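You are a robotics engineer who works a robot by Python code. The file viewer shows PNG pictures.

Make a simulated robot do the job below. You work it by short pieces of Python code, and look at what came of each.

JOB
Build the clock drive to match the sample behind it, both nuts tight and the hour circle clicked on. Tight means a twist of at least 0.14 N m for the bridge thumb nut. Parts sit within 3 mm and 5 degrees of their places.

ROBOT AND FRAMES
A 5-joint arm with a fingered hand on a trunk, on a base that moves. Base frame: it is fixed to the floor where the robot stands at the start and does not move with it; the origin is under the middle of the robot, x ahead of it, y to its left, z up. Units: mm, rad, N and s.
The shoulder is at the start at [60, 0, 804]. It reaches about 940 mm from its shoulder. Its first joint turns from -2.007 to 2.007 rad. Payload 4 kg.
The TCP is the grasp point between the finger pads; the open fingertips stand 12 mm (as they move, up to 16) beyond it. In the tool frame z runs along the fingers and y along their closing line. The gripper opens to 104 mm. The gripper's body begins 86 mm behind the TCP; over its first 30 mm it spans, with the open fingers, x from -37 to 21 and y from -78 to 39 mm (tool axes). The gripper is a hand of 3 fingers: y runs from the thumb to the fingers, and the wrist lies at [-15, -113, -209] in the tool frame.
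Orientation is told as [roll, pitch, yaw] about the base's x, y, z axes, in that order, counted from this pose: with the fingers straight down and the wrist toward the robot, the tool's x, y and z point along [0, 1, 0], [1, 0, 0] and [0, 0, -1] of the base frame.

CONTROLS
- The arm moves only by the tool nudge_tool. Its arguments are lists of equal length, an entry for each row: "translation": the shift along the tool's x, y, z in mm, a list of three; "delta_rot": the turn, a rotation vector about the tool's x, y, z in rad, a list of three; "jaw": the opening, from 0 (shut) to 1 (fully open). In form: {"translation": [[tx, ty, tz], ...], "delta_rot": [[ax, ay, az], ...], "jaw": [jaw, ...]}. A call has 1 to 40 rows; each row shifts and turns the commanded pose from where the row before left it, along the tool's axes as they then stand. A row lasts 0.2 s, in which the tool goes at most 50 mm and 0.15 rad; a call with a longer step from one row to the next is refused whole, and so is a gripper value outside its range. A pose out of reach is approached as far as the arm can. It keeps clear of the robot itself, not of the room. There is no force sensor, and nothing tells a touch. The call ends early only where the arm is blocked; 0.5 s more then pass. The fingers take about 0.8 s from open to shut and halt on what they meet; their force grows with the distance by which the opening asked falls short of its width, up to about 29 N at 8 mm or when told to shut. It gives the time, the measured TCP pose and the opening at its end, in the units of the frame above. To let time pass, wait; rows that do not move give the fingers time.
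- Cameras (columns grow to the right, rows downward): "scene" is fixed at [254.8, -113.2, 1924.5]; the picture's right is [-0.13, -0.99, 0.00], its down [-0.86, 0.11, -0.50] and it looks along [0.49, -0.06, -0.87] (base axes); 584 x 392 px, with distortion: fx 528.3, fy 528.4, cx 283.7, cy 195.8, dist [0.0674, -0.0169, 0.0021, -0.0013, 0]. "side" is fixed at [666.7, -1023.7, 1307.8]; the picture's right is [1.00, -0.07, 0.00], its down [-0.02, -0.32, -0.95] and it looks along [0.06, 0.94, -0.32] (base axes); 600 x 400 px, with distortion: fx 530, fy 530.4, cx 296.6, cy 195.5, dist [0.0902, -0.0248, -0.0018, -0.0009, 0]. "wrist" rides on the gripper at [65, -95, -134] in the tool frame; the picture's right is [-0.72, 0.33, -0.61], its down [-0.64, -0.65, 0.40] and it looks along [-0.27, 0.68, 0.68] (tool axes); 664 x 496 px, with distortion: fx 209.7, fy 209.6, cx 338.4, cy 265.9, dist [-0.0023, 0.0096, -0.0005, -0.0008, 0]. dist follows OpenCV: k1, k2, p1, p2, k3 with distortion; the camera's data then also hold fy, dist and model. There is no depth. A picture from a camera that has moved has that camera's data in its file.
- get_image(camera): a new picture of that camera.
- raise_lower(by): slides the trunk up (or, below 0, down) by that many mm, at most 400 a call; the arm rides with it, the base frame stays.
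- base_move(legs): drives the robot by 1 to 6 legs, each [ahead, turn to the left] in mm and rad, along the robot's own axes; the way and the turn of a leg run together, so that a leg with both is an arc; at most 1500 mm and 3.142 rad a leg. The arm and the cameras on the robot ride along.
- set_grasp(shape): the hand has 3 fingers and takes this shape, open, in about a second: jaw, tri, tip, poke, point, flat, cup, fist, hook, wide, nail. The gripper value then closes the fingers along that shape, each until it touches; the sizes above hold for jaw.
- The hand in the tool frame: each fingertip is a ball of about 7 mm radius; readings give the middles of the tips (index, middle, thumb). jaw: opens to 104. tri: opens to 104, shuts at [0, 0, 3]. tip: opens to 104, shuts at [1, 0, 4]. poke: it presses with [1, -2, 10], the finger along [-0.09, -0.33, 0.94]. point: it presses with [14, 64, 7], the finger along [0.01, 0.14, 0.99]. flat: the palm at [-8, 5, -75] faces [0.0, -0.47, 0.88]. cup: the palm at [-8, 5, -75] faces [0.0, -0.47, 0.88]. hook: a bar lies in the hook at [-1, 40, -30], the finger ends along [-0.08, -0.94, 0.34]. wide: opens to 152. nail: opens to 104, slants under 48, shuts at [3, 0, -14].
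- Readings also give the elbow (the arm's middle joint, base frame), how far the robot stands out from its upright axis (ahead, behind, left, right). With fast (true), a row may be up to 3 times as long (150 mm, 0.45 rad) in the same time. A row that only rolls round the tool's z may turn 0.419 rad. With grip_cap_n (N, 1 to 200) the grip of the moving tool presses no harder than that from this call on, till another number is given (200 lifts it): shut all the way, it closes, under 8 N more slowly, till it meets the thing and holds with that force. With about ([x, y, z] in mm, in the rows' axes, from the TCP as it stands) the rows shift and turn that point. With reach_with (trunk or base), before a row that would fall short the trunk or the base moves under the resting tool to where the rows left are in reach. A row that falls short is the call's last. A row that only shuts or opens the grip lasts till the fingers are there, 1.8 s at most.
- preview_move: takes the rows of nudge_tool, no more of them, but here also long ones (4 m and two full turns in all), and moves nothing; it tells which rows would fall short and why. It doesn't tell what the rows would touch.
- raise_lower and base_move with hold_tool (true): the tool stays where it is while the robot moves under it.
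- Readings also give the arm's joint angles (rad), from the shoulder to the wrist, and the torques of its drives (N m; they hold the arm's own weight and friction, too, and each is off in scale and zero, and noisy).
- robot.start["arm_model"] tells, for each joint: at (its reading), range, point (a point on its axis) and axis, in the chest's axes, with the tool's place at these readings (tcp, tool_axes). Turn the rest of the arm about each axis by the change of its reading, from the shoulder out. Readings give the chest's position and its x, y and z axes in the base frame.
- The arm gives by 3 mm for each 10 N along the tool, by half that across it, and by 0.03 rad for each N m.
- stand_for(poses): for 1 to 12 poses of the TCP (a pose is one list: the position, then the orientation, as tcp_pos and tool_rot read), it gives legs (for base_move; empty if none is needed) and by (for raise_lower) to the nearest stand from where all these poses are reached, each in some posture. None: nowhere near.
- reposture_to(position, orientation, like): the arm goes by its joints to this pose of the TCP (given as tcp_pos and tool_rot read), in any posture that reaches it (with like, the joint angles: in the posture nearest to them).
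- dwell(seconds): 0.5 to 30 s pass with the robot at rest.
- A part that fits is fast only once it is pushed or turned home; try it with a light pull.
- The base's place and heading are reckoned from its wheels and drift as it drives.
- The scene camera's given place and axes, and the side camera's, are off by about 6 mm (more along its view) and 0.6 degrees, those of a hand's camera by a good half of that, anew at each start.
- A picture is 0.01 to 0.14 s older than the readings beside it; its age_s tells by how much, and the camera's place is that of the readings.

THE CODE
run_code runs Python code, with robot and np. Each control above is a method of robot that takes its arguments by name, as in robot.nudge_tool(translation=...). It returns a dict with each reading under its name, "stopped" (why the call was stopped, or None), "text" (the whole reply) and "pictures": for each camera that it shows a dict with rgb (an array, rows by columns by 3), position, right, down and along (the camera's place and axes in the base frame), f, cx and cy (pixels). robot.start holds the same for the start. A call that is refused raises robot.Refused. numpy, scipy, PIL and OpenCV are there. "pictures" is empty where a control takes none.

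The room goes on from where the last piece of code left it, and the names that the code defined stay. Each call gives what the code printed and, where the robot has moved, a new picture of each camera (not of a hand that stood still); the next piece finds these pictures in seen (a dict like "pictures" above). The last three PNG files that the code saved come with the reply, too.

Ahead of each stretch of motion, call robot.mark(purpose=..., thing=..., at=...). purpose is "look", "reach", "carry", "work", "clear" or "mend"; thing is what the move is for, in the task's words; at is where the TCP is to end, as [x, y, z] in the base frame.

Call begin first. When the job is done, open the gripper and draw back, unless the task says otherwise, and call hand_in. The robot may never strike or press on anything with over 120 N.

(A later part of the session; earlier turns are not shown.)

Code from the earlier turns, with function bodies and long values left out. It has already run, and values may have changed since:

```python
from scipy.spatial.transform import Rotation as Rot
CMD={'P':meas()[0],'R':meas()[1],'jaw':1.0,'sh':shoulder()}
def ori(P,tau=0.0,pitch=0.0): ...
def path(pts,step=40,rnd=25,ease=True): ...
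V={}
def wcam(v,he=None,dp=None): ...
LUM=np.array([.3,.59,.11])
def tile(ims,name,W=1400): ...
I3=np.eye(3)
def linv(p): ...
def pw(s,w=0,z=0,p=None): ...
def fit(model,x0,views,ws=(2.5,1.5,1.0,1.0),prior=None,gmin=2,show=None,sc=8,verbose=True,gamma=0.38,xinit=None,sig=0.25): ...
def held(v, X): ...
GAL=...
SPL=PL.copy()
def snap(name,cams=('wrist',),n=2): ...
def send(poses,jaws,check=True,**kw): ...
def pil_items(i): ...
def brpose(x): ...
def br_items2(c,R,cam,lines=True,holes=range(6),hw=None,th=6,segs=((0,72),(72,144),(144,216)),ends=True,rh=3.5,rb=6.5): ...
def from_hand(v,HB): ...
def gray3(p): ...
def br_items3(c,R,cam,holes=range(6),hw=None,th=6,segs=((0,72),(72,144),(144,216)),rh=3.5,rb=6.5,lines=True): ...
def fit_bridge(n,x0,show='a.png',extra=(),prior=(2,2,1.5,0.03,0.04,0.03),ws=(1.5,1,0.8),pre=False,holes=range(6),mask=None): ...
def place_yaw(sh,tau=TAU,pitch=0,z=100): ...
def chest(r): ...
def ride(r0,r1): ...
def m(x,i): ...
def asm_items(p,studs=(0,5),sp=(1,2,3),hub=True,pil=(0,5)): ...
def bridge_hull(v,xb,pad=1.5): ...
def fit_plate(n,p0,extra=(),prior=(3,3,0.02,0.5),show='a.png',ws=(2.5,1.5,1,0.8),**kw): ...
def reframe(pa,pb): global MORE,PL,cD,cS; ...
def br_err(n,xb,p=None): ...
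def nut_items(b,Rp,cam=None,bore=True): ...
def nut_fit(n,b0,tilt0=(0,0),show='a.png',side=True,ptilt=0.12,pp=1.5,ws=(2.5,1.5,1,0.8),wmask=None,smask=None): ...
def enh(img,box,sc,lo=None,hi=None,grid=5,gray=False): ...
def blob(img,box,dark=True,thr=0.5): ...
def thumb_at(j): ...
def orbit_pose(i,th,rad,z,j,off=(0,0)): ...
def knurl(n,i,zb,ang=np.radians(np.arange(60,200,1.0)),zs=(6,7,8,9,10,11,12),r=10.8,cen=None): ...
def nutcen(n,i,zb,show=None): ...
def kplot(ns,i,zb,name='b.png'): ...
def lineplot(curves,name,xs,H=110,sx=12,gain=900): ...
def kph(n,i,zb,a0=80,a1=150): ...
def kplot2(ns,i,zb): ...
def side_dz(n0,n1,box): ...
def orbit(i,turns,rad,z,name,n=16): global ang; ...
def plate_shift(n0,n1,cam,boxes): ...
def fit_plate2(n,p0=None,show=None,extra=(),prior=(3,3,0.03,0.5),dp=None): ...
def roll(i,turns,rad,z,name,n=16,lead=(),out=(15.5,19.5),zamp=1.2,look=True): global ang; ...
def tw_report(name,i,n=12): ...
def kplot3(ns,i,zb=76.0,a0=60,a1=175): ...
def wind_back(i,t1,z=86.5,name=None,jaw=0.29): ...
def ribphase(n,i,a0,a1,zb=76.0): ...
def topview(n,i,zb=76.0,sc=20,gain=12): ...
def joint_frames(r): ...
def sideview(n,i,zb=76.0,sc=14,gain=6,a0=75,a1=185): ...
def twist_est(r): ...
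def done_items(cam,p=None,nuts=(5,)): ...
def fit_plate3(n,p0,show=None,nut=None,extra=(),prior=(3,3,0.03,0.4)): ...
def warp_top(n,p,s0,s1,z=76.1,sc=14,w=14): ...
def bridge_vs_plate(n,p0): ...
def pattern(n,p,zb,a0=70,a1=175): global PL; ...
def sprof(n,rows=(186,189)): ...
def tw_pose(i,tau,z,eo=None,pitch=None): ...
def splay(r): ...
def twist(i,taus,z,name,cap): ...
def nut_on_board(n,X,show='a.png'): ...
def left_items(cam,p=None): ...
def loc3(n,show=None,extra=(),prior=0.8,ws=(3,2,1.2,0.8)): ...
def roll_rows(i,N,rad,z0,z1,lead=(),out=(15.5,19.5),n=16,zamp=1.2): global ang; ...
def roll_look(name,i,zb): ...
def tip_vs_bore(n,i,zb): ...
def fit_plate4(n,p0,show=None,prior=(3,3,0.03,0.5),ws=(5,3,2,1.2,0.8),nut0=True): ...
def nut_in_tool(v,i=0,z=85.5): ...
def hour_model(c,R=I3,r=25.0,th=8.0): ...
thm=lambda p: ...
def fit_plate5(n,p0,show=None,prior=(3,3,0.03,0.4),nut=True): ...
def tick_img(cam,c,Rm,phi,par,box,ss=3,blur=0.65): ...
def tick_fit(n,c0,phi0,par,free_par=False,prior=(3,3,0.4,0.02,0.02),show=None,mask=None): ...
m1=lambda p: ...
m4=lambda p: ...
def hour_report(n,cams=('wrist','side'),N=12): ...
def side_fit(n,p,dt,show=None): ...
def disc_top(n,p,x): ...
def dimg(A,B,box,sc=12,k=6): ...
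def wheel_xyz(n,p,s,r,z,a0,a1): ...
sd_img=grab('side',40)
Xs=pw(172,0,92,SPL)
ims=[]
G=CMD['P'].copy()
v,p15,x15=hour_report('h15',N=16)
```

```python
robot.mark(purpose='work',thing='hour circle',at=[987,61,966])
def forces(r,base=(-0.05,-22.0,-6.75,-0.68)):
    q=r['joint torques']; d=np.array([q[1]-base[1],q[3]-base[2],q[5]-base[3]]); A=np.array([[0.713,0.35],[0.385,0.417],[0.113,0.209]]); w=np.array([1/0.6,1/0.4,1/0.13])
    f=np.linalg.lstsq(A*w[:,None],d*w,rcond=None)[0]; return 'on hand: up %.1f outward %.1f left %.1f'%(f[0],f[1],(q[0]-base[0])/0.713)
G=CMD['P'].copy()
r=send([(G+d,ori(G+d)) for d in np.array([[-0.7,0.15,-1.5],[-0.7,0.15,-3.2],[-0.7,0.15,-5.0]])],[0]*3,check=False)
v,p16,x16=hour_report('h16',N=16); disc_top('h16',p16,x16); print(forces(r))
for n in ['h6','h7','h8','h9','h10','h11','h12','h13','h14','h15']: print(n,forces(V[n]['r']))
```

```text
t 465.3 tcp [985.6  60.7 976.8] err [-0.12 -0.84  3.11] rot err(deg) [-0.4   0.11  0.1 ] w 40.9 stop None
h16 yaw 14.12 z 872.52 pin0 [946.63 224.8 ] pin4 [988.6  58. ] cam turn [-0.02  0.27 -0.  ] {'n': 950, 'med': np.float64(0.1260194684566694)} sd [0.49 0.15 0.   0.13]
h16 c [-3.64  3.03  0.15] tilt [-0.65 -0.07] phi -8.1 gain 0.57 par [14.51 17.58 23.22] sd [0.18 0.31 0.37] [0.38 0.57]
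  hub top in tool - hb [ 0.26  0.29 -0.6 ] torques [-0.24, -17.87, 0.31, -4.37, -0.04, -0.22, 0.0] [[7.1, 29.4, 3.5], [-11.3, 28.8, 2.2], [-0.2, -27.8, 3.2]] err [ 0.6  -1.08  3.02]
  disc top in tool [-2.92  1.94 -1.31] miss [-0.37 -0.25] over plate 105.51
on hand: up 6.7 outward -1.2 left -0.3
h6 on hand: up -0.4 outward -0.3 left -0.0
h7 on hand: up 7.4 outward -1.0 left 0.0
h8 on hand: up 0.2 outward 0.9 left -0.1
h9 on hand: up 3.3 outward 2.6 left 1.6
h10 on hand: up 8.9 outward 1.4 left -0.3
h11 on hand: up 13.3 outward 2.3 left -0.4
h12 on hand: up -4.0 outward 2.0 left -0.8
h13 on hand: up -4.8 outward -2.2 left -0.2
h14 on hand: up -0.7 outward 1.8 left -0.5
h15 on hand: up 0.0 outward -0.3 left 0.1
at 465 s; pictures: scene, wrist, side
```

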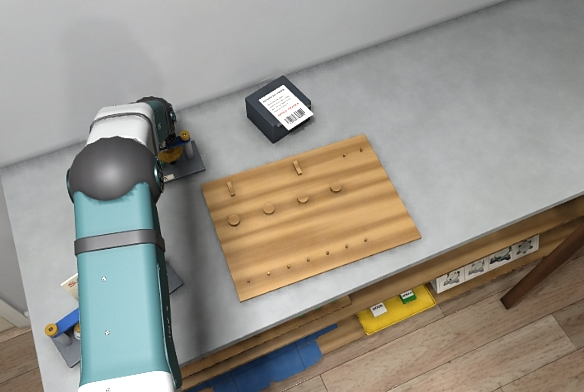

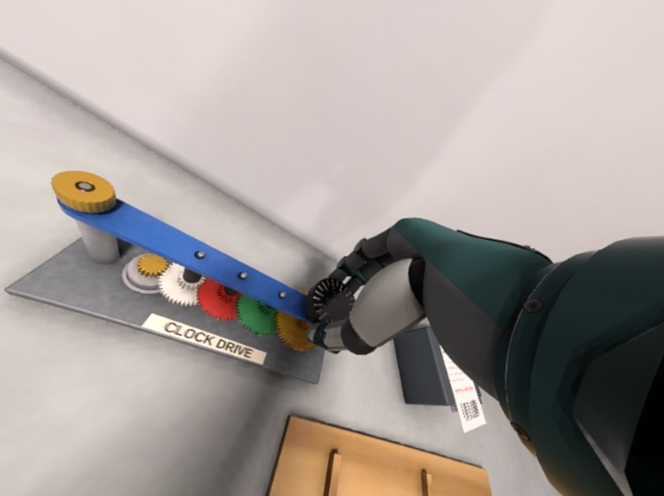

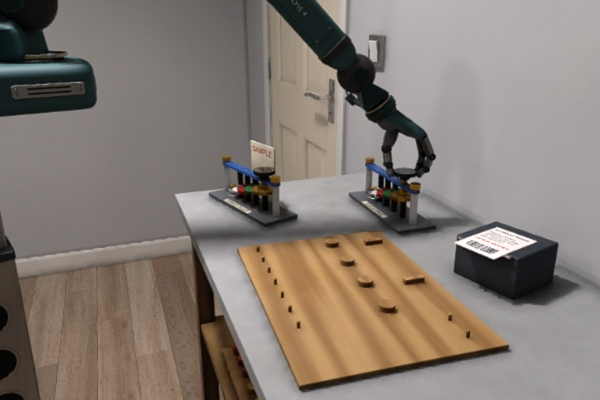

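```python
G=CMD['P'].copy()
r=send([(G+d,ori(G+d)) for d in np.array([[0.1,0.15,1.6],[0.3,0.6,1.8],[0.3,0.6,1.0]])],[0,0,0],check=False)
v,p17,x17=hour_report('h17',N=16); disc_top('h17',p17,x17); print(forces(r))
```

```text
t 466.2 tcp [985.5  61.2 976.8] err [-0.52 -0.94  2.11] rot err(deg) [-0.4   0.11  0.15] w 40.9 stop None
h17 yaw 14.14 z 872.59 pin0 [946.68 224.57] pin4 [988.69  57.78] cam turn [-0.06  0.23 -0.  ] {'n': 946, 'med': np.float64(0.1313000011746761)} sd [0.49 0.16 0.   0.13]
h17 c [-3.81  3.12  0.23] tilt [-0.64 -0.63] phi -8.2 gain 0.58 par [14.51 17.58 23.22] sd [0.18 0.31 0.36] [0.38 0.58]
  hub top in tool - hb [-0.32  0.43 -0.52] torques [-1.3, -18.42, 0.29, -5.02, -0.05, -0.11, 0.06] [[7.1, 29.4, 3.5], [-10.8, 30.6, 3.2], [-0.2, -27.8, 3.2]] err [ 0.23 -1.33  2.18]
  disc top in tool [-3.23  2.26 -0.92] miss [-0.11 -0.08] over plate 105.20
on hand: up 4.9 outward -0.0 left -1.8
at 466 s; pictures: scene, wrist, side
```

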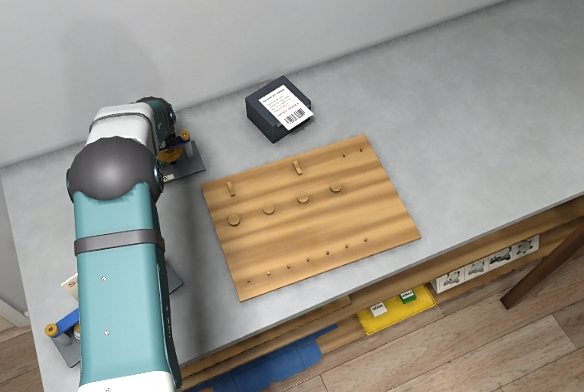

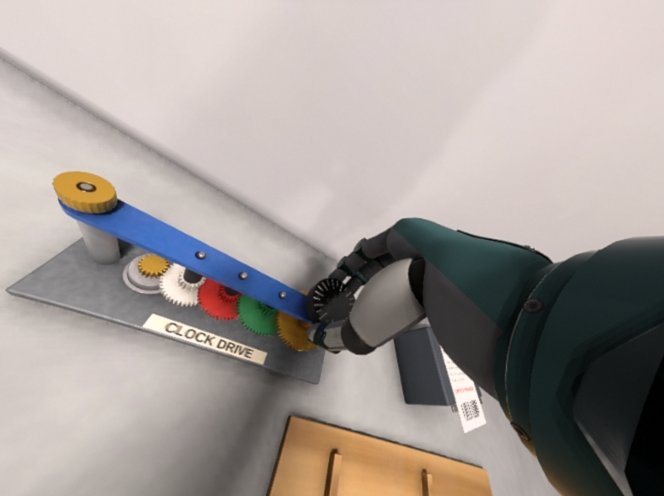

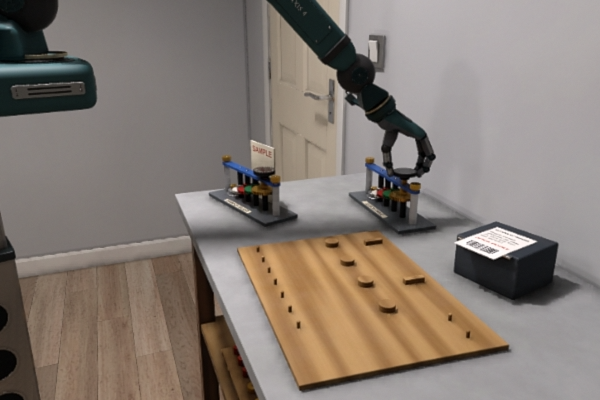

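```python
G=CMD['P'].copy()
r=send([(G+d,ori(G+d)) for d in np.array([[0.2,0,1.7],[0.3,0,1.9],[0.3,0,0.6]])],[0,0,0],check=False)
v,p18,x18=hour_report('h18',N=16); disc_top('h18',p18,x18); print(forces(r))
```

```text
t 467.0 tcp [987.8  61.8 976.1] err [ 1.48 -0.34  0.81] rot err(deg) [-0.23  0.06  0.15] w 40.8 stop None
h18 yaw 14.16 z 872.37 pin0 [947.78 224.89] pin4 [989.85  58.12] cam turn [0.04 0.23 0.01] {'n': 937, 'med': np.float64(0.12545119325506304)} sd [0.48 0.16 0.   0.13]
h18 c [-3.61  2.87  0.25] tilt [-0.94 -0.84] phi -7.6 gain 0.57 par [14.51 17.58 23.22] sd [0.18 0.31 0.37] [0.39 0.59]
  hub top in tool - hb [-1.14  0.2  -0.44] torques [-0.15, -19.44, 0.4, -5.66, -0.05, -0.38, -0.03] [[5.6, 29.2, 4.2], [-10.8, 30.6, 3.2], [1.0, -28.1, 3.0]] err [ 1.31 -0.17  1.45]
  disc top in tool [-3.36  2.49 -0.27] miss [0.58 0.39] over plate 104.63
on hand: up 3.9 outward -0.7 left -0.1
at 467 s; pictures: scene, wrist, side
```

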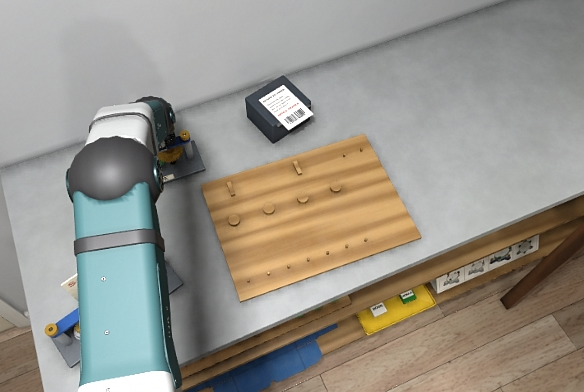

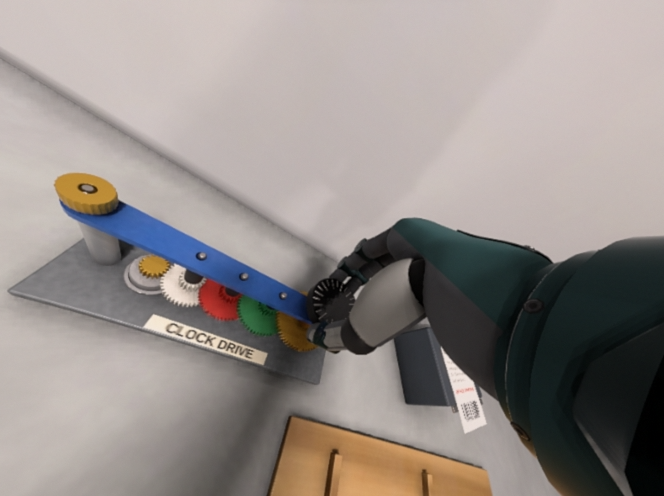

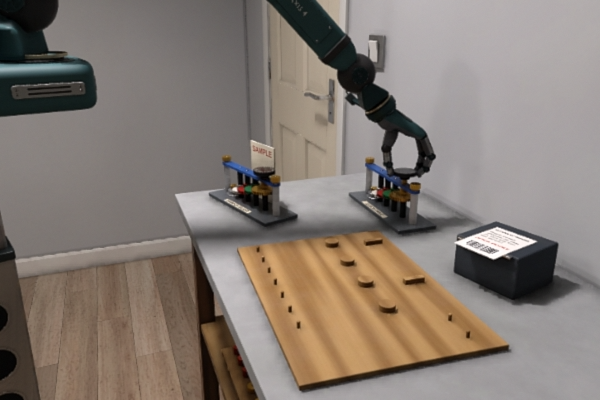

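```python
G=CMD['P'].copy()
r=send([(G+d,ori(G+d)) for d in np.array([[-0.05,-0.5,0.3],[-0.1,-1.1,0.3]])],[0,0],check=False)
v,p19,x19=hour_report('h19',N=16); disc_top('h19',p19,x19); print(forces(r))
```

```text
t 467.5 tcp [987.7  60.5 976.7] err [ 1.48 -0.54  1.11] rot err(deg) [-0.17  0.06  0.06] w 40.8 stop None
h19 yaw 14.14 z 872.46 pin0 [947.59 224.45] pin4 [989.61  57.66] cam turn [-0.03  0.18  0.01] {'n': 936, 'med': np.float64(0.12433660682668453)} sd [0.49 0.15 0.   0.13]
h19 c [-3.5   2.84  0.36] tilt [-0.66 -0.04] phi -7.1 gain 0.57 par [14.51 17.58 23.22] sd [0.18 0.31 0.36] [0.38 0.56]
  hub top in tool - hb [-0.26  0.27 -0.43] torques [0.28, -20.36, 0.22, -5.67, -0.05, -0.32, 0.01] [[5.6, 29.2, 4.2], [-10.8, 28.5, 3.4], [1.0, -28.1, 3.0]] err [ 1.14 -0.41  1.25]
  disc top in tool [-3.05  2.17 -0.54] miss [0.01 0.01] over plate 104.92
on hand: up 2.0 outward 0.7 left 0.5
at 468 s; pictures: scene, wrist, side
```

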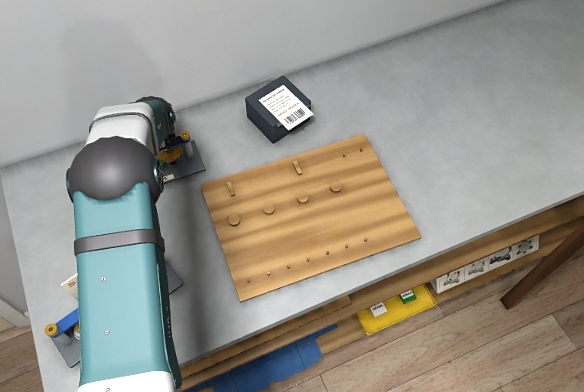

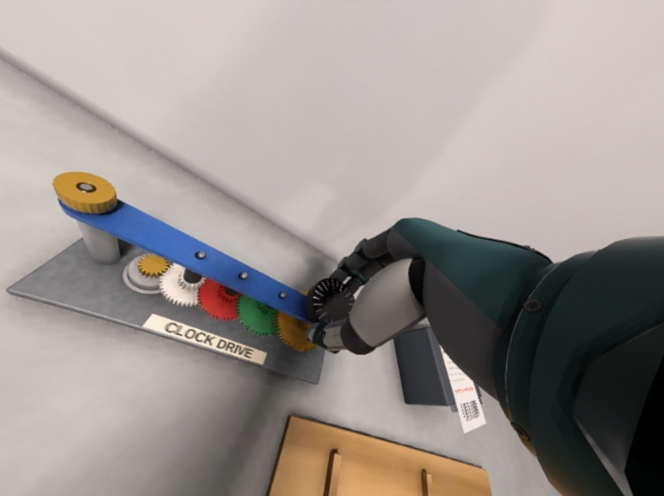

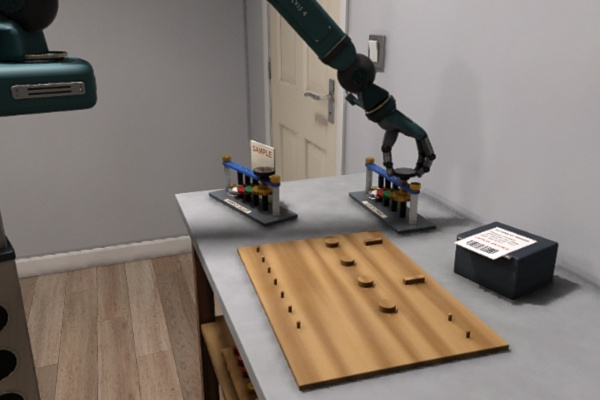

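```python
G=CMD['P'].copy()
r=send([(G+d,ori(G+d)) for d in np.array([[-0.1,0,-1.5],[-0.3,0,-3.0]])],[0,0],check=False)
v,p20,x20=hour_report('h20',N=16); disc_top('h20',p20,x20); print(forces(r))
```

```text
t 468.1 tcp [987.8  60.  976.2] err [ 1.88 -1.04  3.61] rot err(deg) [-0.34 -0.    0.18] w 41.2 stop None
h20 yaw 14.15 z 872.35 pin0 [947.46 224.86] pin4 [989.52  58.08] cam turn [0.03 0.23 0.01] {'n': 948, 'med': np.float64(0.1383448019191394)} sd [0.49 0.15 0.   0.13]
h20 c [-3.49  2.97  0.47] tilt [-1.08  0.73] phi -6.8 gain 0.55 par [14.51 17.58 23.22] sd [0.19 0.31 0.37] [0.39 0.57]
  hub top in tool - hb [ 0.25  0.08 -0.86] torques [1.31, -16.47, 0.29, -3.72, -0.04, -0.03, -0.1] [[5.6, 29.2, 4.2], [-10.8, 28.5, 3.4], [1.0, -28.1, 3.0]] err [ 1.5  -0.47  3.69]
  disc top in tool [-2.74  1.85 -1.03] miss [-0.19 -0.13] over plate 104.96
on hand: up 8.7 outward -1.4 left 1.9
at 468 s; pictures: scene, wrist, side
```

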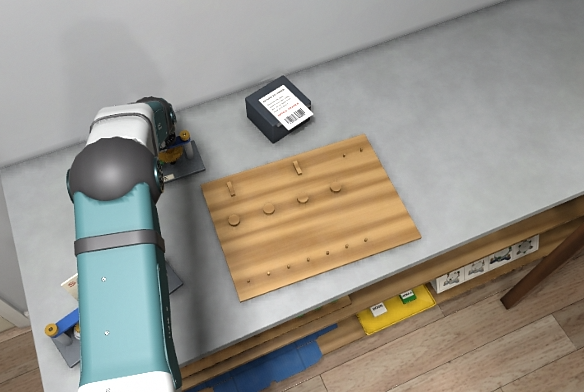

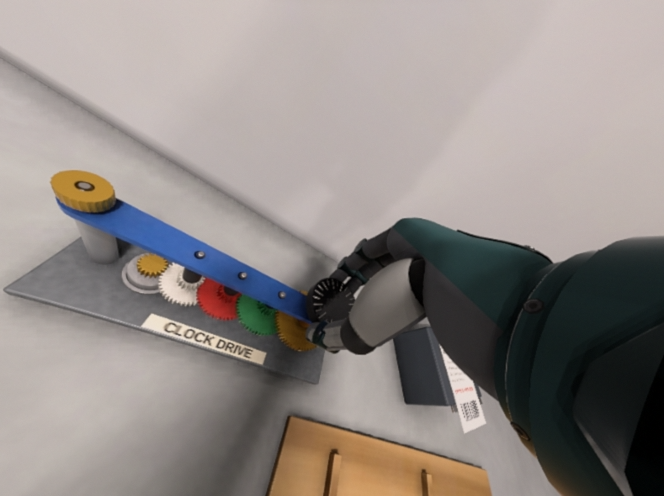

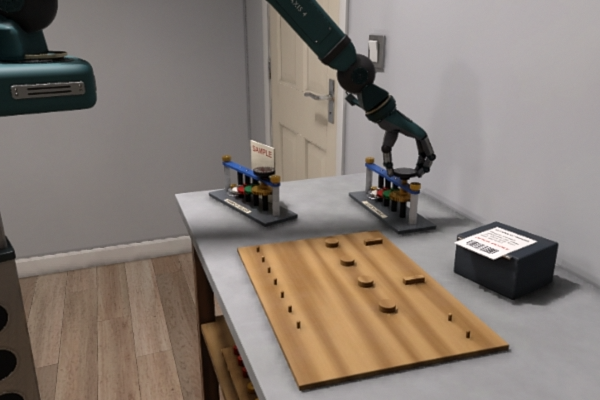

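```python
G=CMD['P'].copy()
r=send([(G+d,ori(G+d)) for d in np.array([[0.5,0.1,2.4],[1.1,0.2,2.7],[1.1,0.2,1.8]])],[0,0,0],check=False)
v,p21,x21=hour_report('h21',N=16); disc_top('h21',p21,x21); print(forces(r))
```

```text
t 469.2 tcp [987.9  61.5 978.1] err [0.88 0.26 3.71] rot err(deg) [-0.34  0.06  0.19] w 41.2 stop None
h21 yaw 14.11 z 873.03 pin0 [948.21 225.16] pin4 [990.14  58.35] cam turn [-0.    0.17  0.01] {'n': 946, 'med': np.float64(0.13760399588552258)} sd [0.49 0.15 0.   0.13]
h21 c [-3.43  2.98  0.43] tilt [-1.13 -1.19] phi -6.8 gain 0.56 par [14.51 17.58 23.22] sd [0.18 0.31 0.37] [0.4  0.59]
  hub top in tool - hb [-0.64 -0.04 -0.55] torques [-0.5, -18.25, 0.28, -5.17, -0.05, -0.16, 0.04] [[5.6, 29.2, 4.2], [-10.8, 28.5, 3.4], [1.0, -28.1, 3.0]] err [1.13 0.46 2.89]
  disc top in tool [-2.91  2.21 -0.6 ] miss [0.53 0.35] over plate 104.86
on hand: up 5.3 outward -0.6 left -0.6
at 469 s; pictures: scene, wrist, side
```

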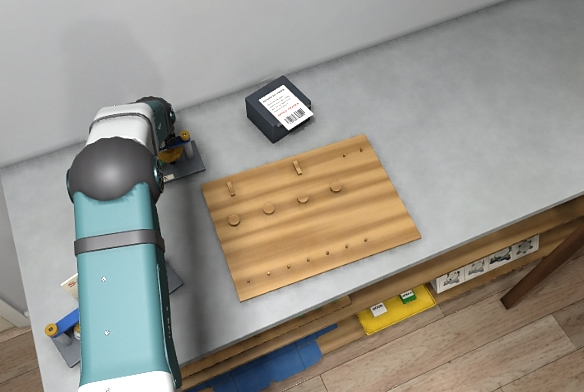

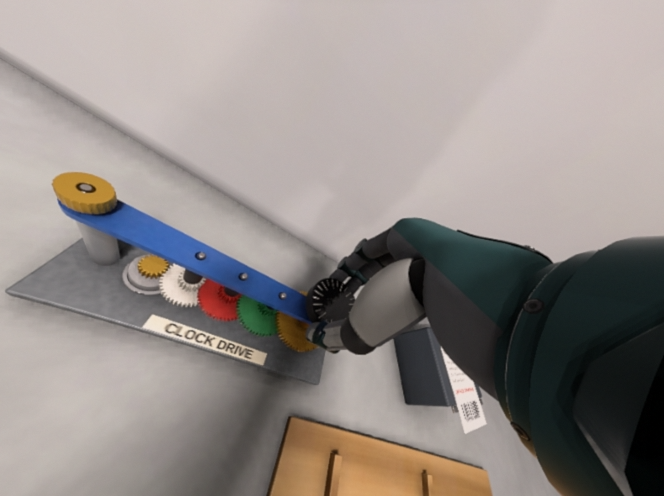

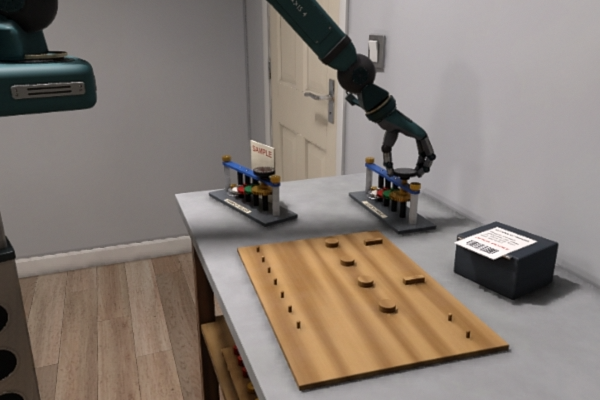

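```python
G=CMD['P'].copy()
ds=np.array([[0.3,-0.6,1.2],[0.5,-1.4,1.3],[1.3,-1.0,1.3],[1.3,-0.1,1.2],[0.5,0.3,1.1],[-0.2,-0.3,1.0],[0.3,-0.8,0.8],[0.4,-0.5,0.0]])
r=send([(G+d,ori(G+d)) for d in ds],[0]*len(ds),check=False)
v,p22,x22=hour_report('h22',N=16); disc_top('h22',p22,x22); print(forces(r))
```

```text
t 471.1 tcp [987.8  61.7 974.5] err [0.38 0.96 0.11] rot err(deg) [-0.11  0.11  0.15] w 40.8 stop None
h22 yaw 14.17 z 872.34 pin0 [947.32 225.55] pin4 [989.42  58.78] cam turn [-0.04  0.16  0.01] {'n': 955, 'med': np.float64(0.13075809576697753)} sd [0.49 0.15 0.   0.13]
h22 c [-4.02  2.86  0.47] tilt [-0.26  0.77] phi -8.1 gain 0.59 par [14.51 17.58 23.22] sd [0.18 0.31 0.36] [0.35 0.53]
  hub top in tool - hb [ 0.23 -0.31 -3.53] torques [0.52, -21.99, 0.15, -7.27, -0.06, -0.94, 0.0] [[5.6, 29.2, 4.2], [-11.2, 30.2, 4.4], [-0.5, -27.6, 2.7]] err [ 0.36  0.55 -0.78]
  disc top in tool [-2.98  1.31 -1.61] miss [-0.41 -0.28] over plate 102.88
on hand: up 0.8 outward -1.7 left 0.8
at 471 s; pictures: scene, wrist, side
```

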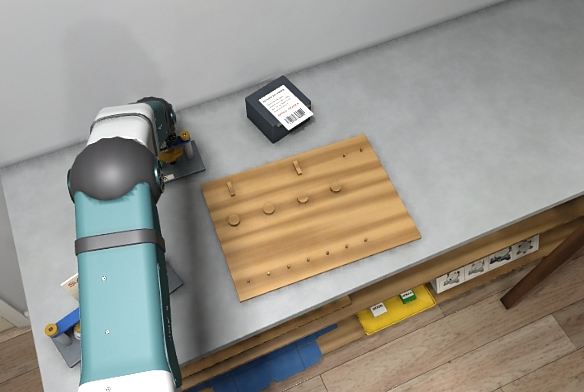

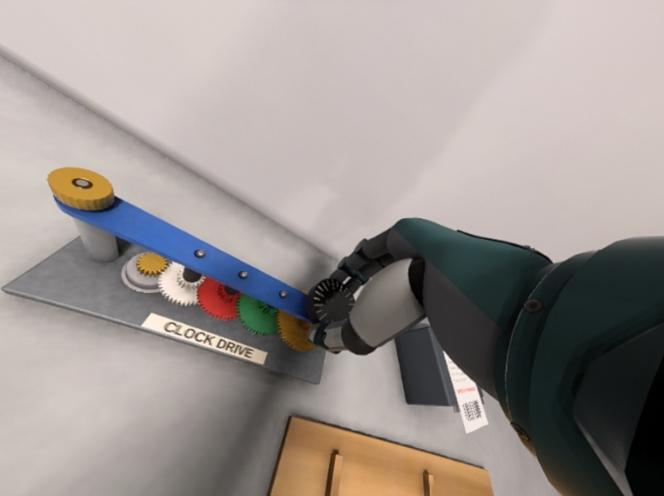

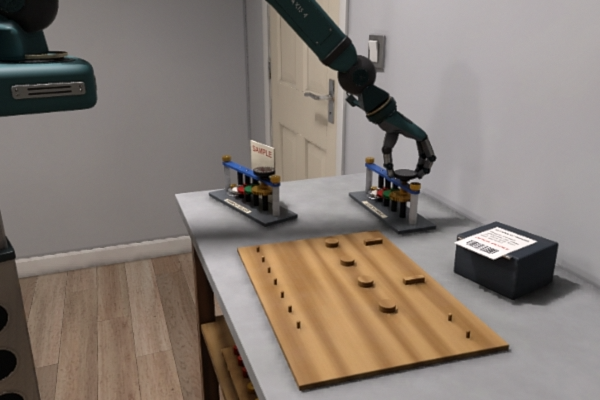

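```python
G=CMD['P'].copy(); LOG={}
for k,d in enumerate(np.array([[-0.4,0.2,-3.0],[-0.4,0.2,-4.6],[-0.4,0.2,-6.2],[-0.4,0.2,-7.8]])):
    r=send([(G+d,ori(G+d))],[0],check=False,quiet=True)
    n=f'hp{k}'; v,p,x=hour_report(n,N=10); disc_top(n,p,x); print('  ',forces(r)); LOG[n]=(p,x)
```

```text
hp0 yaw 14.16 z 872.26 pin0 [947.97 224.3 ] pin4 [990.04  57.52] cam turn [0.01 0.21 0.01] {'n': 939, 'med': np.float64(0.1276183180093554)} sd [0.49 0.15 0.   0.12]
hp0 c [-3.99  2.75  0.43] tilt [-0.3   2.09] phi -8.2 gain 0.59 par [14.51 17.58 23.22] sd [0.18 0.3  0.36] [0.35 0.52]
  hub top in tool - hb [ 0.32 -0.23 -5.66] torques [1.62, -21.39, 0.29, -6.6, -0.04, -0.83, -0.07] [[5.6, 29.2, 4.2], [-11.2, 30.2, 4.4], [-0.5, -27.6, 2.7]] err [ 1.29 -0.99  0.01]
  disc top in tool [-3.02  1.3  -1.51] miss [-0.55 -0.37] over plate 100.66
   on hand: up 1.7 outward -1.6 left 2.3
hp1 yaw 14.09 z 872.25 pin0 [947.46 224.89] pin4 [989.34  58.07] cam turn [-0.    0.29  0.01] {'n': 956, 'med': np.float64(0.12797358887461807)} sd [0.49 0.15 0.   0.12]
hp1 c [-3.94  2.71  0.26] tilt [-0.58  0.63] phi -8.4 gain 0.59 par [14.51 17.58 23.22] sd [0.18 0.31 0.36] [0.36 0.55]
  hub top in tool - hb [-0.02 -0.2  -8.02] torques [0.84, -22.1, 0.17, -6.79, -0.05, -0.79, -0.05] [[5.6, 29.2, 4.2], [-11.2, 30.2, 4.4], [-0.5, -27.6, 2.7]] err [ 0.56 -0.1  -0.76]
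  disc top in tool [-3.12  1.5  -1.37] miss [-0.3 -0.2] over plate 98.15
   on hand: up 0.2 outward -0.6 left 1.2
hp2 yaw 14.08 z 872.21 pin0 [947.57 224.86] pin4 [989.42  58.03] cam turn [-0.    0.29  0.01] {'n': 966, 'med': np.float64(0.11984200184169594)} sd [0.49 0.15 0.   0.12]
hp2 c [-4.03  2.77  0.2 ] tilt [-0.31  0.43] phi -8.5 gain 0.58 par [14.51 17.58 23.22] sd [0.18 0.31 0.36] [0.37 0.56]
  hub top in tool - hb [-0.09 -0.19 -8.32] torques [0.28, -20.78, 0.3, -6.28, -0.05, -0.6, 0.01] [[5.6, 29.2, 4.2], [-11.2, 30.2, 4.4], [-0.5, -27.6, 2.7]] err [ 0.62 -0.07  0.5 ]
  disc top in tool [-3.19  1.52 -1.49] miss [-0.29 -0.2 ] over plate 97.97
   on hand: up 2.1 outward -0.7 left 0.5
hp3 yaw 14.11 z 872.83 pin0 [947.62 225.11] pin4 [989.55  58.3 ] cam turn [-0.01  0.23  0.01] {'n': 980, 'med': np.float64(0.1318535665398503)} sd [0.49 0.14 0.   0.12]
hp3 c [-3.67  2.96  0.22] tilt [-0.37  0.37] phi -7.9 gain 0.58 par [14.51 17.58 23.22] sd [0.18 0.31 0.36] [0.37 0.55]
  hub top in tool - hb [ 0.1  -0.18 -9.31] torques [0.61, -19.57, 0.29, -5.45, -0.05, -0.27, -0.03] [[5.6, 29.2, 4.2], [-11.2, 30.2, 4.4], [-0.5, -27.6, 2.7]] err [0.73 0.01 1.73]
  disc top in tool [-2.8   1.66 -1.52] miss [-0.1  -0.07] over plate 97.01
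   on hand: up 3.3 outward 0.2 left 0.9
at 473 s; pictures: scene, wrist, side
```

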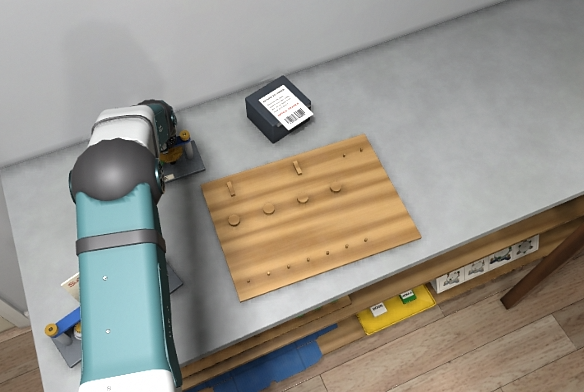

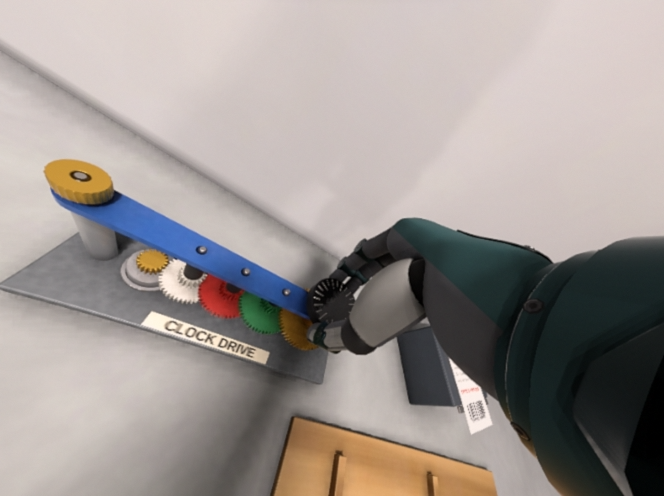

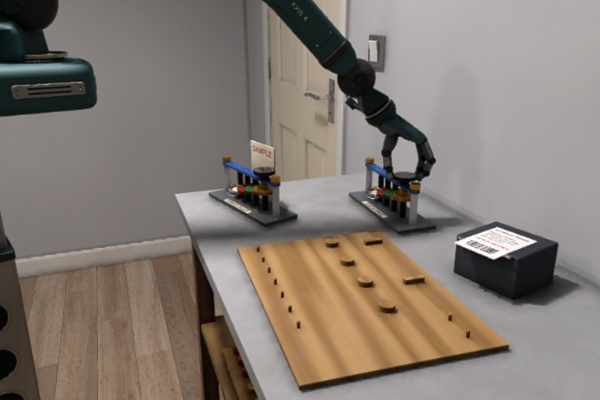

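```python
def side_h(n,ref='h11'):
    # height of the disc's far edge in the side picture, against the hard-pressed state
    out=[]
    for m in (ref,n):
        g=linv(V[m]['side'])@LUM; blk=g[166:175,399:410]; hi=blk[:2].mean(); lo=g[174:176,399:410].mean(); out.append(((blk-lo)/(hi-lo)).clip(0,1.1).sum(0).mean())
    return round((out[0]-out[1])*2.2/0.95,2)
for n in ['h9','h10','h12','h13','hp1','hp2','hp3']: print(n,side_h(n),forces(V[n]['r']))
G=CMD['P'].copy()
for k,d in enumerate(np.array([[0,0.1,-1.6],[-0.1,0.1,-3.2],[-0.2,0.1,-4.8]])):
    r=send([(G+d,ori(G+d))],[0],check=False,quiet=True)
    n=f'hq{k}'; v,p,x=hour_report(n,N=12); disc_top(n,p,x); print('  ',forces(r),'side h',side_h(n)); LOG[n]=(p,x)
```

```text
h9 0.82 on hand: up 3.3 outward 2.6 left 1.6
h10 0.0 on hand: up 8.9 outward 1.4 left -0.3
h12 0.09 on hand: up -4.0 outward 2.0 left -0.8
h13 1.09 on hand: up -4.8 outward -2.2 left -0.2
hp1 1.16 on hand: up 0.2 outward -0.6 left 1.2
hp2 0.83 on hand: up 2.1 outward -0.7 left 0.5
hp3 0.14 on hand: up 3.3 outward 0.2 left 0.9
hq0 yaw 14.12 z 872.71 pin0 [947.46 225.01] pin4 [989.41  58.2 ] cam turn [-0.02  0.21  0.01] {'n': 993, 'med': np.float64(0.13149918490130327)} sd [0.49 0.15 0.   0.12]
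hq0 c [-3.69  3.07  0.19] tilt [-0.21  0.38] phi -7.8 gain 0.57 par [14.51 17.58 23.22] sd [0.18 0.31 0.37] [0.38 0.56]
  hub top in tool - hb [-0.06 -0.27 -9.56] torques [0.77, -18.69, 0.29, -4.23, -0.05, -0.1, -0.08] [[5.6, 29.2, 4.2], [-11.2, 30.2, 4.4], [1.0, -28.1, 3.2]] err [ 0.67 -0.03  2.95]
  disc top in tool [-2.77  1.69 -1.65] miss [0.1  0.06] over plate 96.89
   on hand: up 4.8 outward 0.5 left 1.2 side h 0.06
hq1 yaw 14.12 z 872.24 pin0 [947.23 224.85] pin4 [989.19  58.04] cam turn [0.06 0.37 0.  ] {'n': 987, 'med': np.float64(0.13052995585573313)} sd [0.49 0.14 0.   0.12]
hq1 c [-3.66  3.13  0.28] tilt [-0.28  0.6 ] phi -7.7 gain 0.56 par [14.51 17.58 23.22] sd [0.18 0.31 0.37] [0.38 0.55]
  hub top in tool - hb [ 0.29 -0.29 -9.79] torques [1.59, -16.92, 0.16, -4.26, -0.04, -0.09, -0.13] [[5.6, 29.2, 4.2], [-11.2, 30.2, 4.4], [1.0, -28.1, 3.2]] err [ 0.58 -0.54  3.85]
  disc top in tool [-2.61  1.55 -1.83] miss [-0.09 -0.06] over plate 96.84
   on hand: up 7.8 outward -1.4 left 2.3 side h 0.05
hq2 yaw 14.13 z 872.48 pin0 [947.96 224.72] pin4 [989.96  57.93] cam turn [0.02 0.29 0.01] {'n': 976, 'med': np.float64(0.14356963470702036)} sd [0.49 0.14 0.   0.12]
hq2 c [-3.72  3.34  0.32] tilt [-0.28  0.72] phi -7.6 gain 0.56 par [14.51 17.58 23.22] sd [0.18 0.31 0.37] [0.38 0.56]
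  hub top in tool - hb [  0.41  -0.29 -10.06] torques [1.61, -15.09, 0.21, -3.24, -0.05, 0.2, -0.13] [[5.6, 29.2, 4.2], [-11.2, 30.2, 4.4], [1.0, -28.1, 3.2]] err [ 1.44 -0.77  5.42]
  disc top in tool [-2.51  1.53 -2.09] miss [-0.12 -0.08] over plate 96.84
   on hand: up 10.4 outward -1.4 left 2.3 side h 0.02
at 475 s; pictures: scene, wrist, side
```

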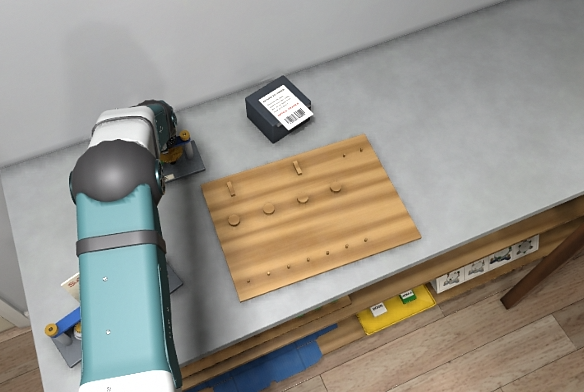

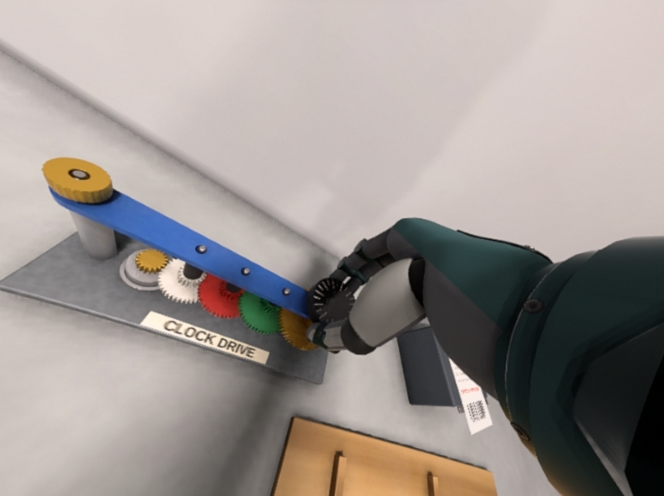

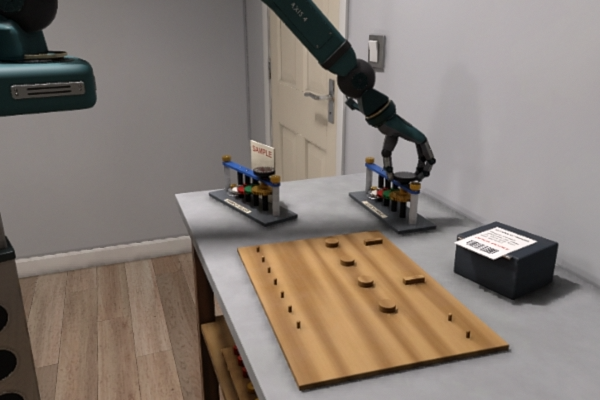

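```python
G=CMD['P'].copy()
for k,d in enumerate(np.array([[-0.7,0.5,-3.6],[-1.2,0.6,-7.2]])):
    r=send([(G+d,ori(G+d))],[0],check=False,quiet=True,grip_cap_n=26)
    n=f'hr{k}'; v,p,x=hour_report(n,N=12); disc_top(n,p,x); print('  ',forces(r),'side h',side_h(n)); LOG[n]=(p,x)
    if held(v,pw(172,0,96.5,p))[2]<-3.3: print('slipping'); break
```

```text
hr0 yaw 14.13 z 872.57 pin0 [947.15 225.24] pin4 [989.15  58.45] cam turn [0.03 0.21 0.  ] {'n': 1014, 'med': np.float64(0.1403102253289153)} sd [0.49 0.14 0.   0.12]
hr0 c [-4.24  3.7   0.15] tilt [-0.11  0.41] phi -7.5 gain 0.56 par [14.51 17.58 23.22] sd [0.18 0.31 0.37] [0.38 0.59]
  hub top in tool - hb [  0.03  -0.52 -10.77] torques [1.07, -12.65, 0.24, -1.29, -0.05, 0.55, -0.14] [[6.0, 28.1, 4.3], [-11.6, 28.7, 3.2], [1.0, -28.1, 3.2]] err [ 1.53 -0.37  8.39]
  disc top in tool [-2.72  1.42 -2.88] miss [0.05 0.04] over plate 96.91
   on hand: up 14.4 outward -1.5 left 1.6 side h -0.12
hr1 yaw 14.16 z 872.43 pin0 [947.8  224.72] pin4 [989.89  57.95] cam turn [-0.06  0.22  0.01] {'n': 994, 'med': np.float64(0.1351756249987889)} sd [0.48 0.15 0.   0.11]
hr1 c [-4.99  3.82  0.01] tilt [0.11 0.04] phi -7.1 gain 0.58 par [14.51 17.58 23.22] sd [0.19 0.31 0.36] [0.37 0.59]
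  hub top in tool - hb [ -0.79  -0.65 -11.25] torques [0.72, -8.69, 0.23, 0.3, -0.04, 1.45, -0.16] [[6.0, 28.1, 4.3], [-12.1, 29.3, 2.4], [-0.2, -28.5, 2.8]] err [ 2.86 -0.15 11.38]
  disc top in tool [-3.36  1.4  -3.19] miss [0.23 0.15] over plate 96.75
   on hand: up 18.5 outward 0.1 left 1.1 side h -0.17
at 476 s; pictures: scene, wrist, side
```

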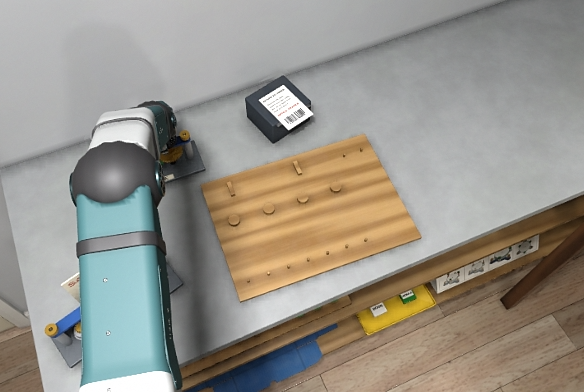

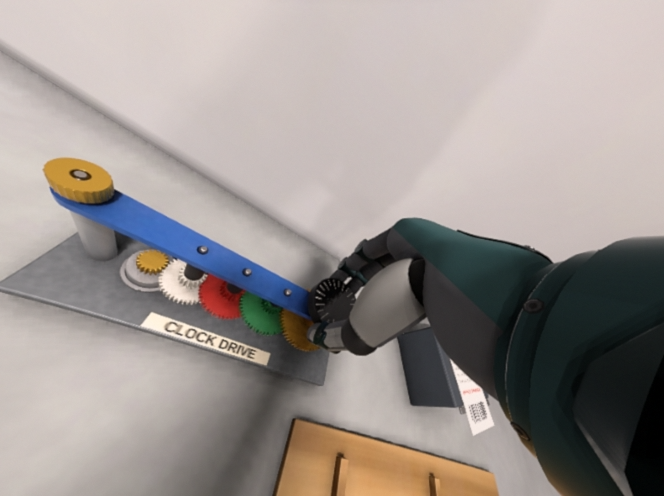

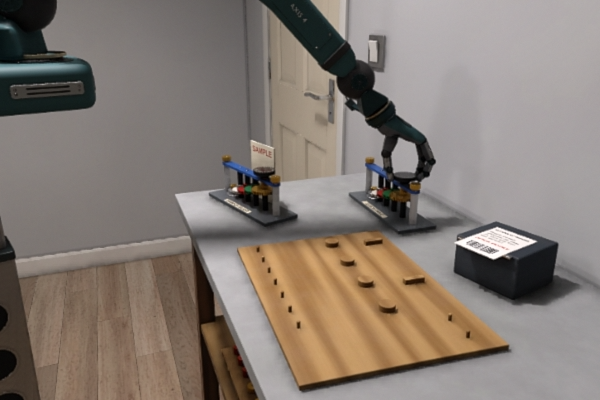

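```python
G=CMD['P'].copy(); print(G); E=np.array([986.8,61.6,969.3])
r=send([(q,ori(q)) for q in [G+(E-G)*u for u in (0.4,0.8,1.0)]],[0]*3,check=False,grip_cap_n=20)
n='hs0'; v,p,x=hour_report(n,N=16); disc_top(n,p,x); print('  ',forces(r),'side h',side_h(n)); LOG[n]=(p,x)
```

```text
[985.62  61.64 954.59]
t 477.7 tcp [988.5  61.1 968.7] err [ 1.7 -0.5 -0.6] rot err(deg) [-0.11 -0.    0.16] w 39.9 stop None
hs0 yaw 14.13 z 872.85 pin0 [947.23 224.01] pin4 [989.22  57.21] cam turn [0.05 0.19 0.  ] {'n': 983, 'med': np.float64(0.1358943079331501)} sd [0.49 0.15 0.   0.12]
hs0 c [-3.63  2.68  0.35] tilt [-0.65  0.31] phi -8.0 gain 0.58 par [14.51 17.58 23.22] sd [0.18 0.31 0.36] [0.37 0.55]
  hub top in tool - hb [-0.21 -0.45 -9.11] torques [0.26, -24.17, 0.26, -7.23, -0.04, -1.06, 0.03] [[7.0, 27.9, 3.2], [-11.7, 29.3, 3.4], [1.1, -28.6, 2.6]] err [ 0.9  -1.44 -0.75]
  disc top in tool [-2.87  1.54 -1.18] miss [0.13 0.09] over plate 96.87
   on hand: up -2.5 outward -0.1 left 0.4 side h 0.22
at 478 s; pictures: scene, wrist, side
```

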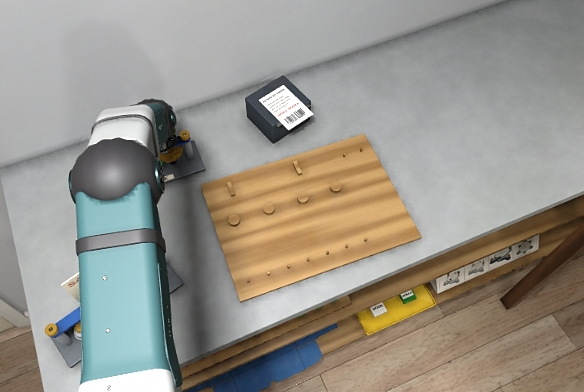

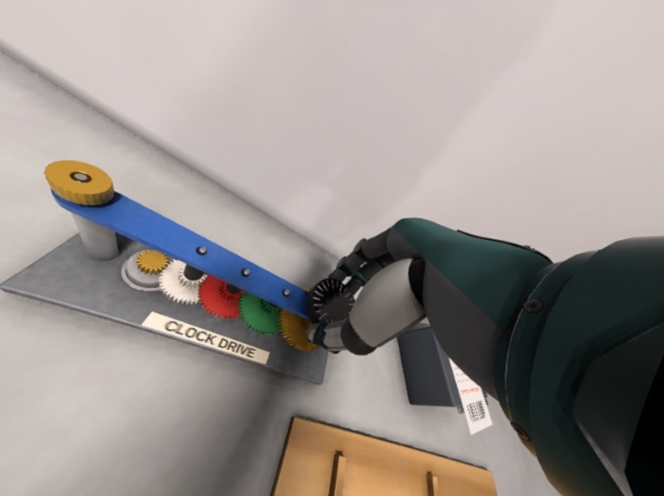

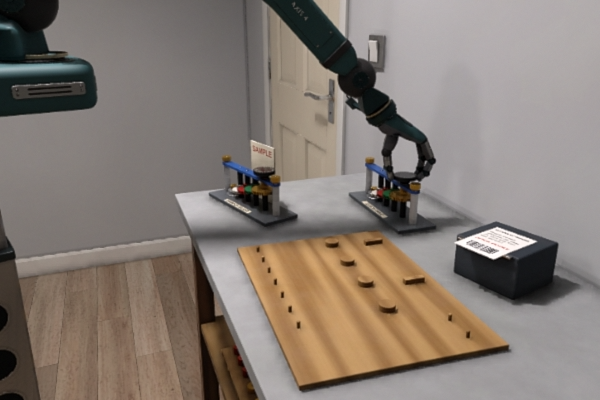

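```python
E=CMD['P']+[-0.1,0,1.8]
r=send([(E,ori(E))],[0],check=False)
n='hs1'; v,p,x=hour_report(n,N=24); disc_top(n,p,x); print('  ',forces(r),'side h',side_h(n)); LOG[n]=(p,x)
def wheel_rel(a,b):
    g=np.mean(plate_shift(a,b,'wrist',[(284,334,304,352),(277,312,286,335)]),0); gr=np.mean(plate_shift(a,b,'wrist',[(248,322,274,336),(238,294,250,320)]),0); return (g-gr).round(2)
for a,b in [('h12','h13'),('h13','h14'),('hs0','hs1'),('hr1','hs0'),('hp1','hp2'),('hp2','hp3'),('hp3','hq1'),('h9','h10'),('h8','h9'),('hq1','hs1')]: print(a,b,wheel_rel(a,b))
```

```text
t 478.0 tcp [988.6  61.  970.6] err [ 1.9 -0.6 -0.5] rot err(deg) [-0.11 -0.    0.16] w 39.9 stop None
hs1 yaw 14.17 z 872.56 pin0 [947.59 224.52] pin4 [989.69  57.75] cam turn [-0.09  0.19  0.01] {'n': 951, 'med': np.float64(0.12902667023000502)} sd [0.49 0.16 0.   0.12]
hs1 c [-3.53  2.53  0.4 ] tilt [-0.9   0.48] phi -7.9 gain 0.58 par [14.51 17.58 23.22] sd [0.18 0.31 0.36] [0.37 0.55]
  hub top in tool - hb [-0.24 -0.5  -8.02] torques [-0.2, -25.75, 0.31, -8.31, -0.03, -1.11, 0.05] [[7.0, 27.9, 3.2], [-11.7, 29.3, 3.4], [1.1, -28.6, 2.6]] err [ 1.52 -0.85 -1.76]
  disc top in tool [-2.85  1.52 -0.96] miss [0.19 0.12] over plate 97.74
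   on hand: up -5.7 outward 1.1 left -0.2 side h 0.95
h12 h13 [ 0.52 -0.62]
h13 h14 [-0.61  0.04]
hs0 hs1 [ 0.28 -0.18]
hr1 hs0 [-0.25  0.53]
hp1 hp2 [ 0.05 -0.03]
hp2 hp3 [-0.16 -0.09]
hp3 hq1 [ 0.02 -0.03]
h9 h10 [0.29 0.32]
h8 h9 [0.05 0.65]
hq1 hs1 [ 0.32 -0.26]
at 478 s; pictures: scene, wrist, side
```

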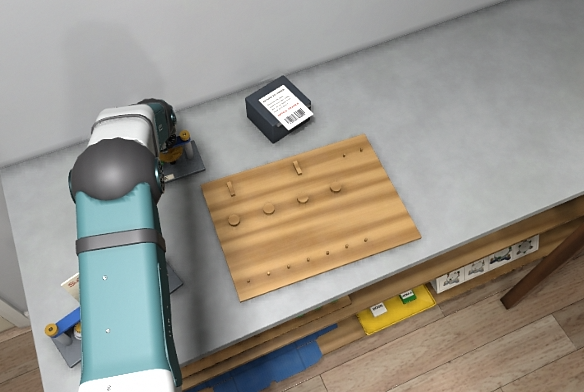

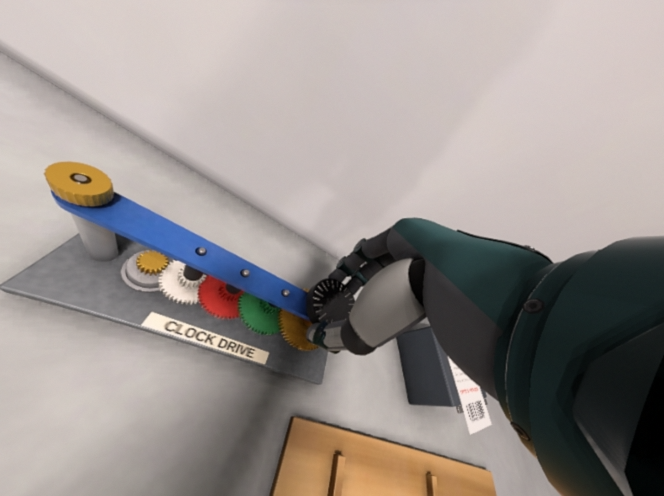

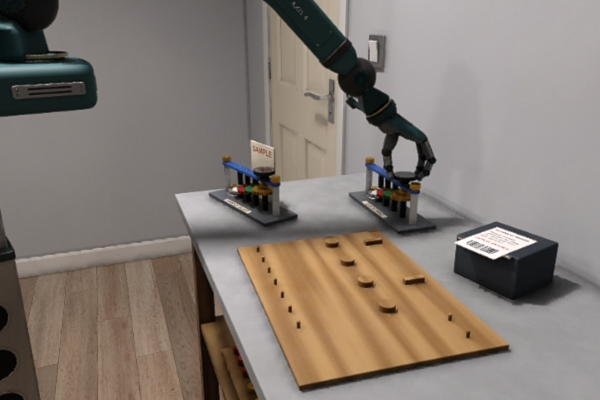

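```python
E=np.array([986.7,61.6,963.0]); G=CMD['P'].copy()
r=send([(q,ori(q)) for q in [G+(E-G)*0.55,E]],[0]*2,check=False)
n='ht0'; v,p,x=hour_report(n,N=12); disc_top(n,p,x); print('  ',forces(r),'side h',side_h(n))
if abs(side_h(n))<0.3:
    F=np.array([870.,-70,1060]); robot.mark(purpose='clear',thing='hour circle',at=F.tolist())
    q=E+[0.1,0,3.5]
    poses=[(q,ori(q))]*3+[(z,ori(z)) for z in (q+[0,0,3],q+[0,0,12],q+[0,0,28])]
    keep=CMD['P']; CMD['P']=poses[-1][0]; ps=path([q+[-8,-8,62],F],40,50); CMD['P']=keep
    poses+=[(z,ori(z)) for z in ps]
    jaws=[0.40,0.58,0.64,0.66,0.68,0.70]+list(np.linspace(0.74,0.85,len(ps)))
    r=send(poses,jaws); v=snap('end',('wrist','side','scene'),n=30)
```

```text
t 478.7 tcp [989.8  61.8 967.3] err [3.1 0.2 4.3] rot err(deg) [-0.29  0.11  0.05] w 39.9 stop None
ht0 yaw 14.18 z 872.49 pin0 [947.66 225.08] pin4 [989.79  58.32] cam turn [0.07 0.23 0.01] {'n': 986, 'med': np.float64(0.14209226070031364)} sd [0.49 0.15 0.   0.12]
ht0 c [-3.81  2.88  0.06] tilt [0.05 0.17] phi -7.7 gain 0.56 par [14.51 17.58 23.22] sd [0.19 0.31 0.37] [0.38 0.58]
  hub top in tool - hb [ -0.24  -0.9  -10.11] torques [-0.21, -19.07, 0.42, -4.85, -0.05, -0.48, 0.03] [[7.0, 27.9, 3.2], [-11.7, 29.3, 3.4], [1.1, -28.6, 2.6]] err [ 1.99 -0.29  4.18]
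  disc top in tool [-2.7   1.23 -2.15] miss [0.33 0.22] over plate 96.84
   on hand: up 5.4 outward -1.6 left -0.2 side h 0.06
t 482.8 tcp [ 870.1  -70.3 1059.4] err [ 0.1 -0.3 -0.6] rot err(deg) [-0.29  0.34  0.33] w 88.8 stop None
at 483 s; pictures: scene, wrist, side
```

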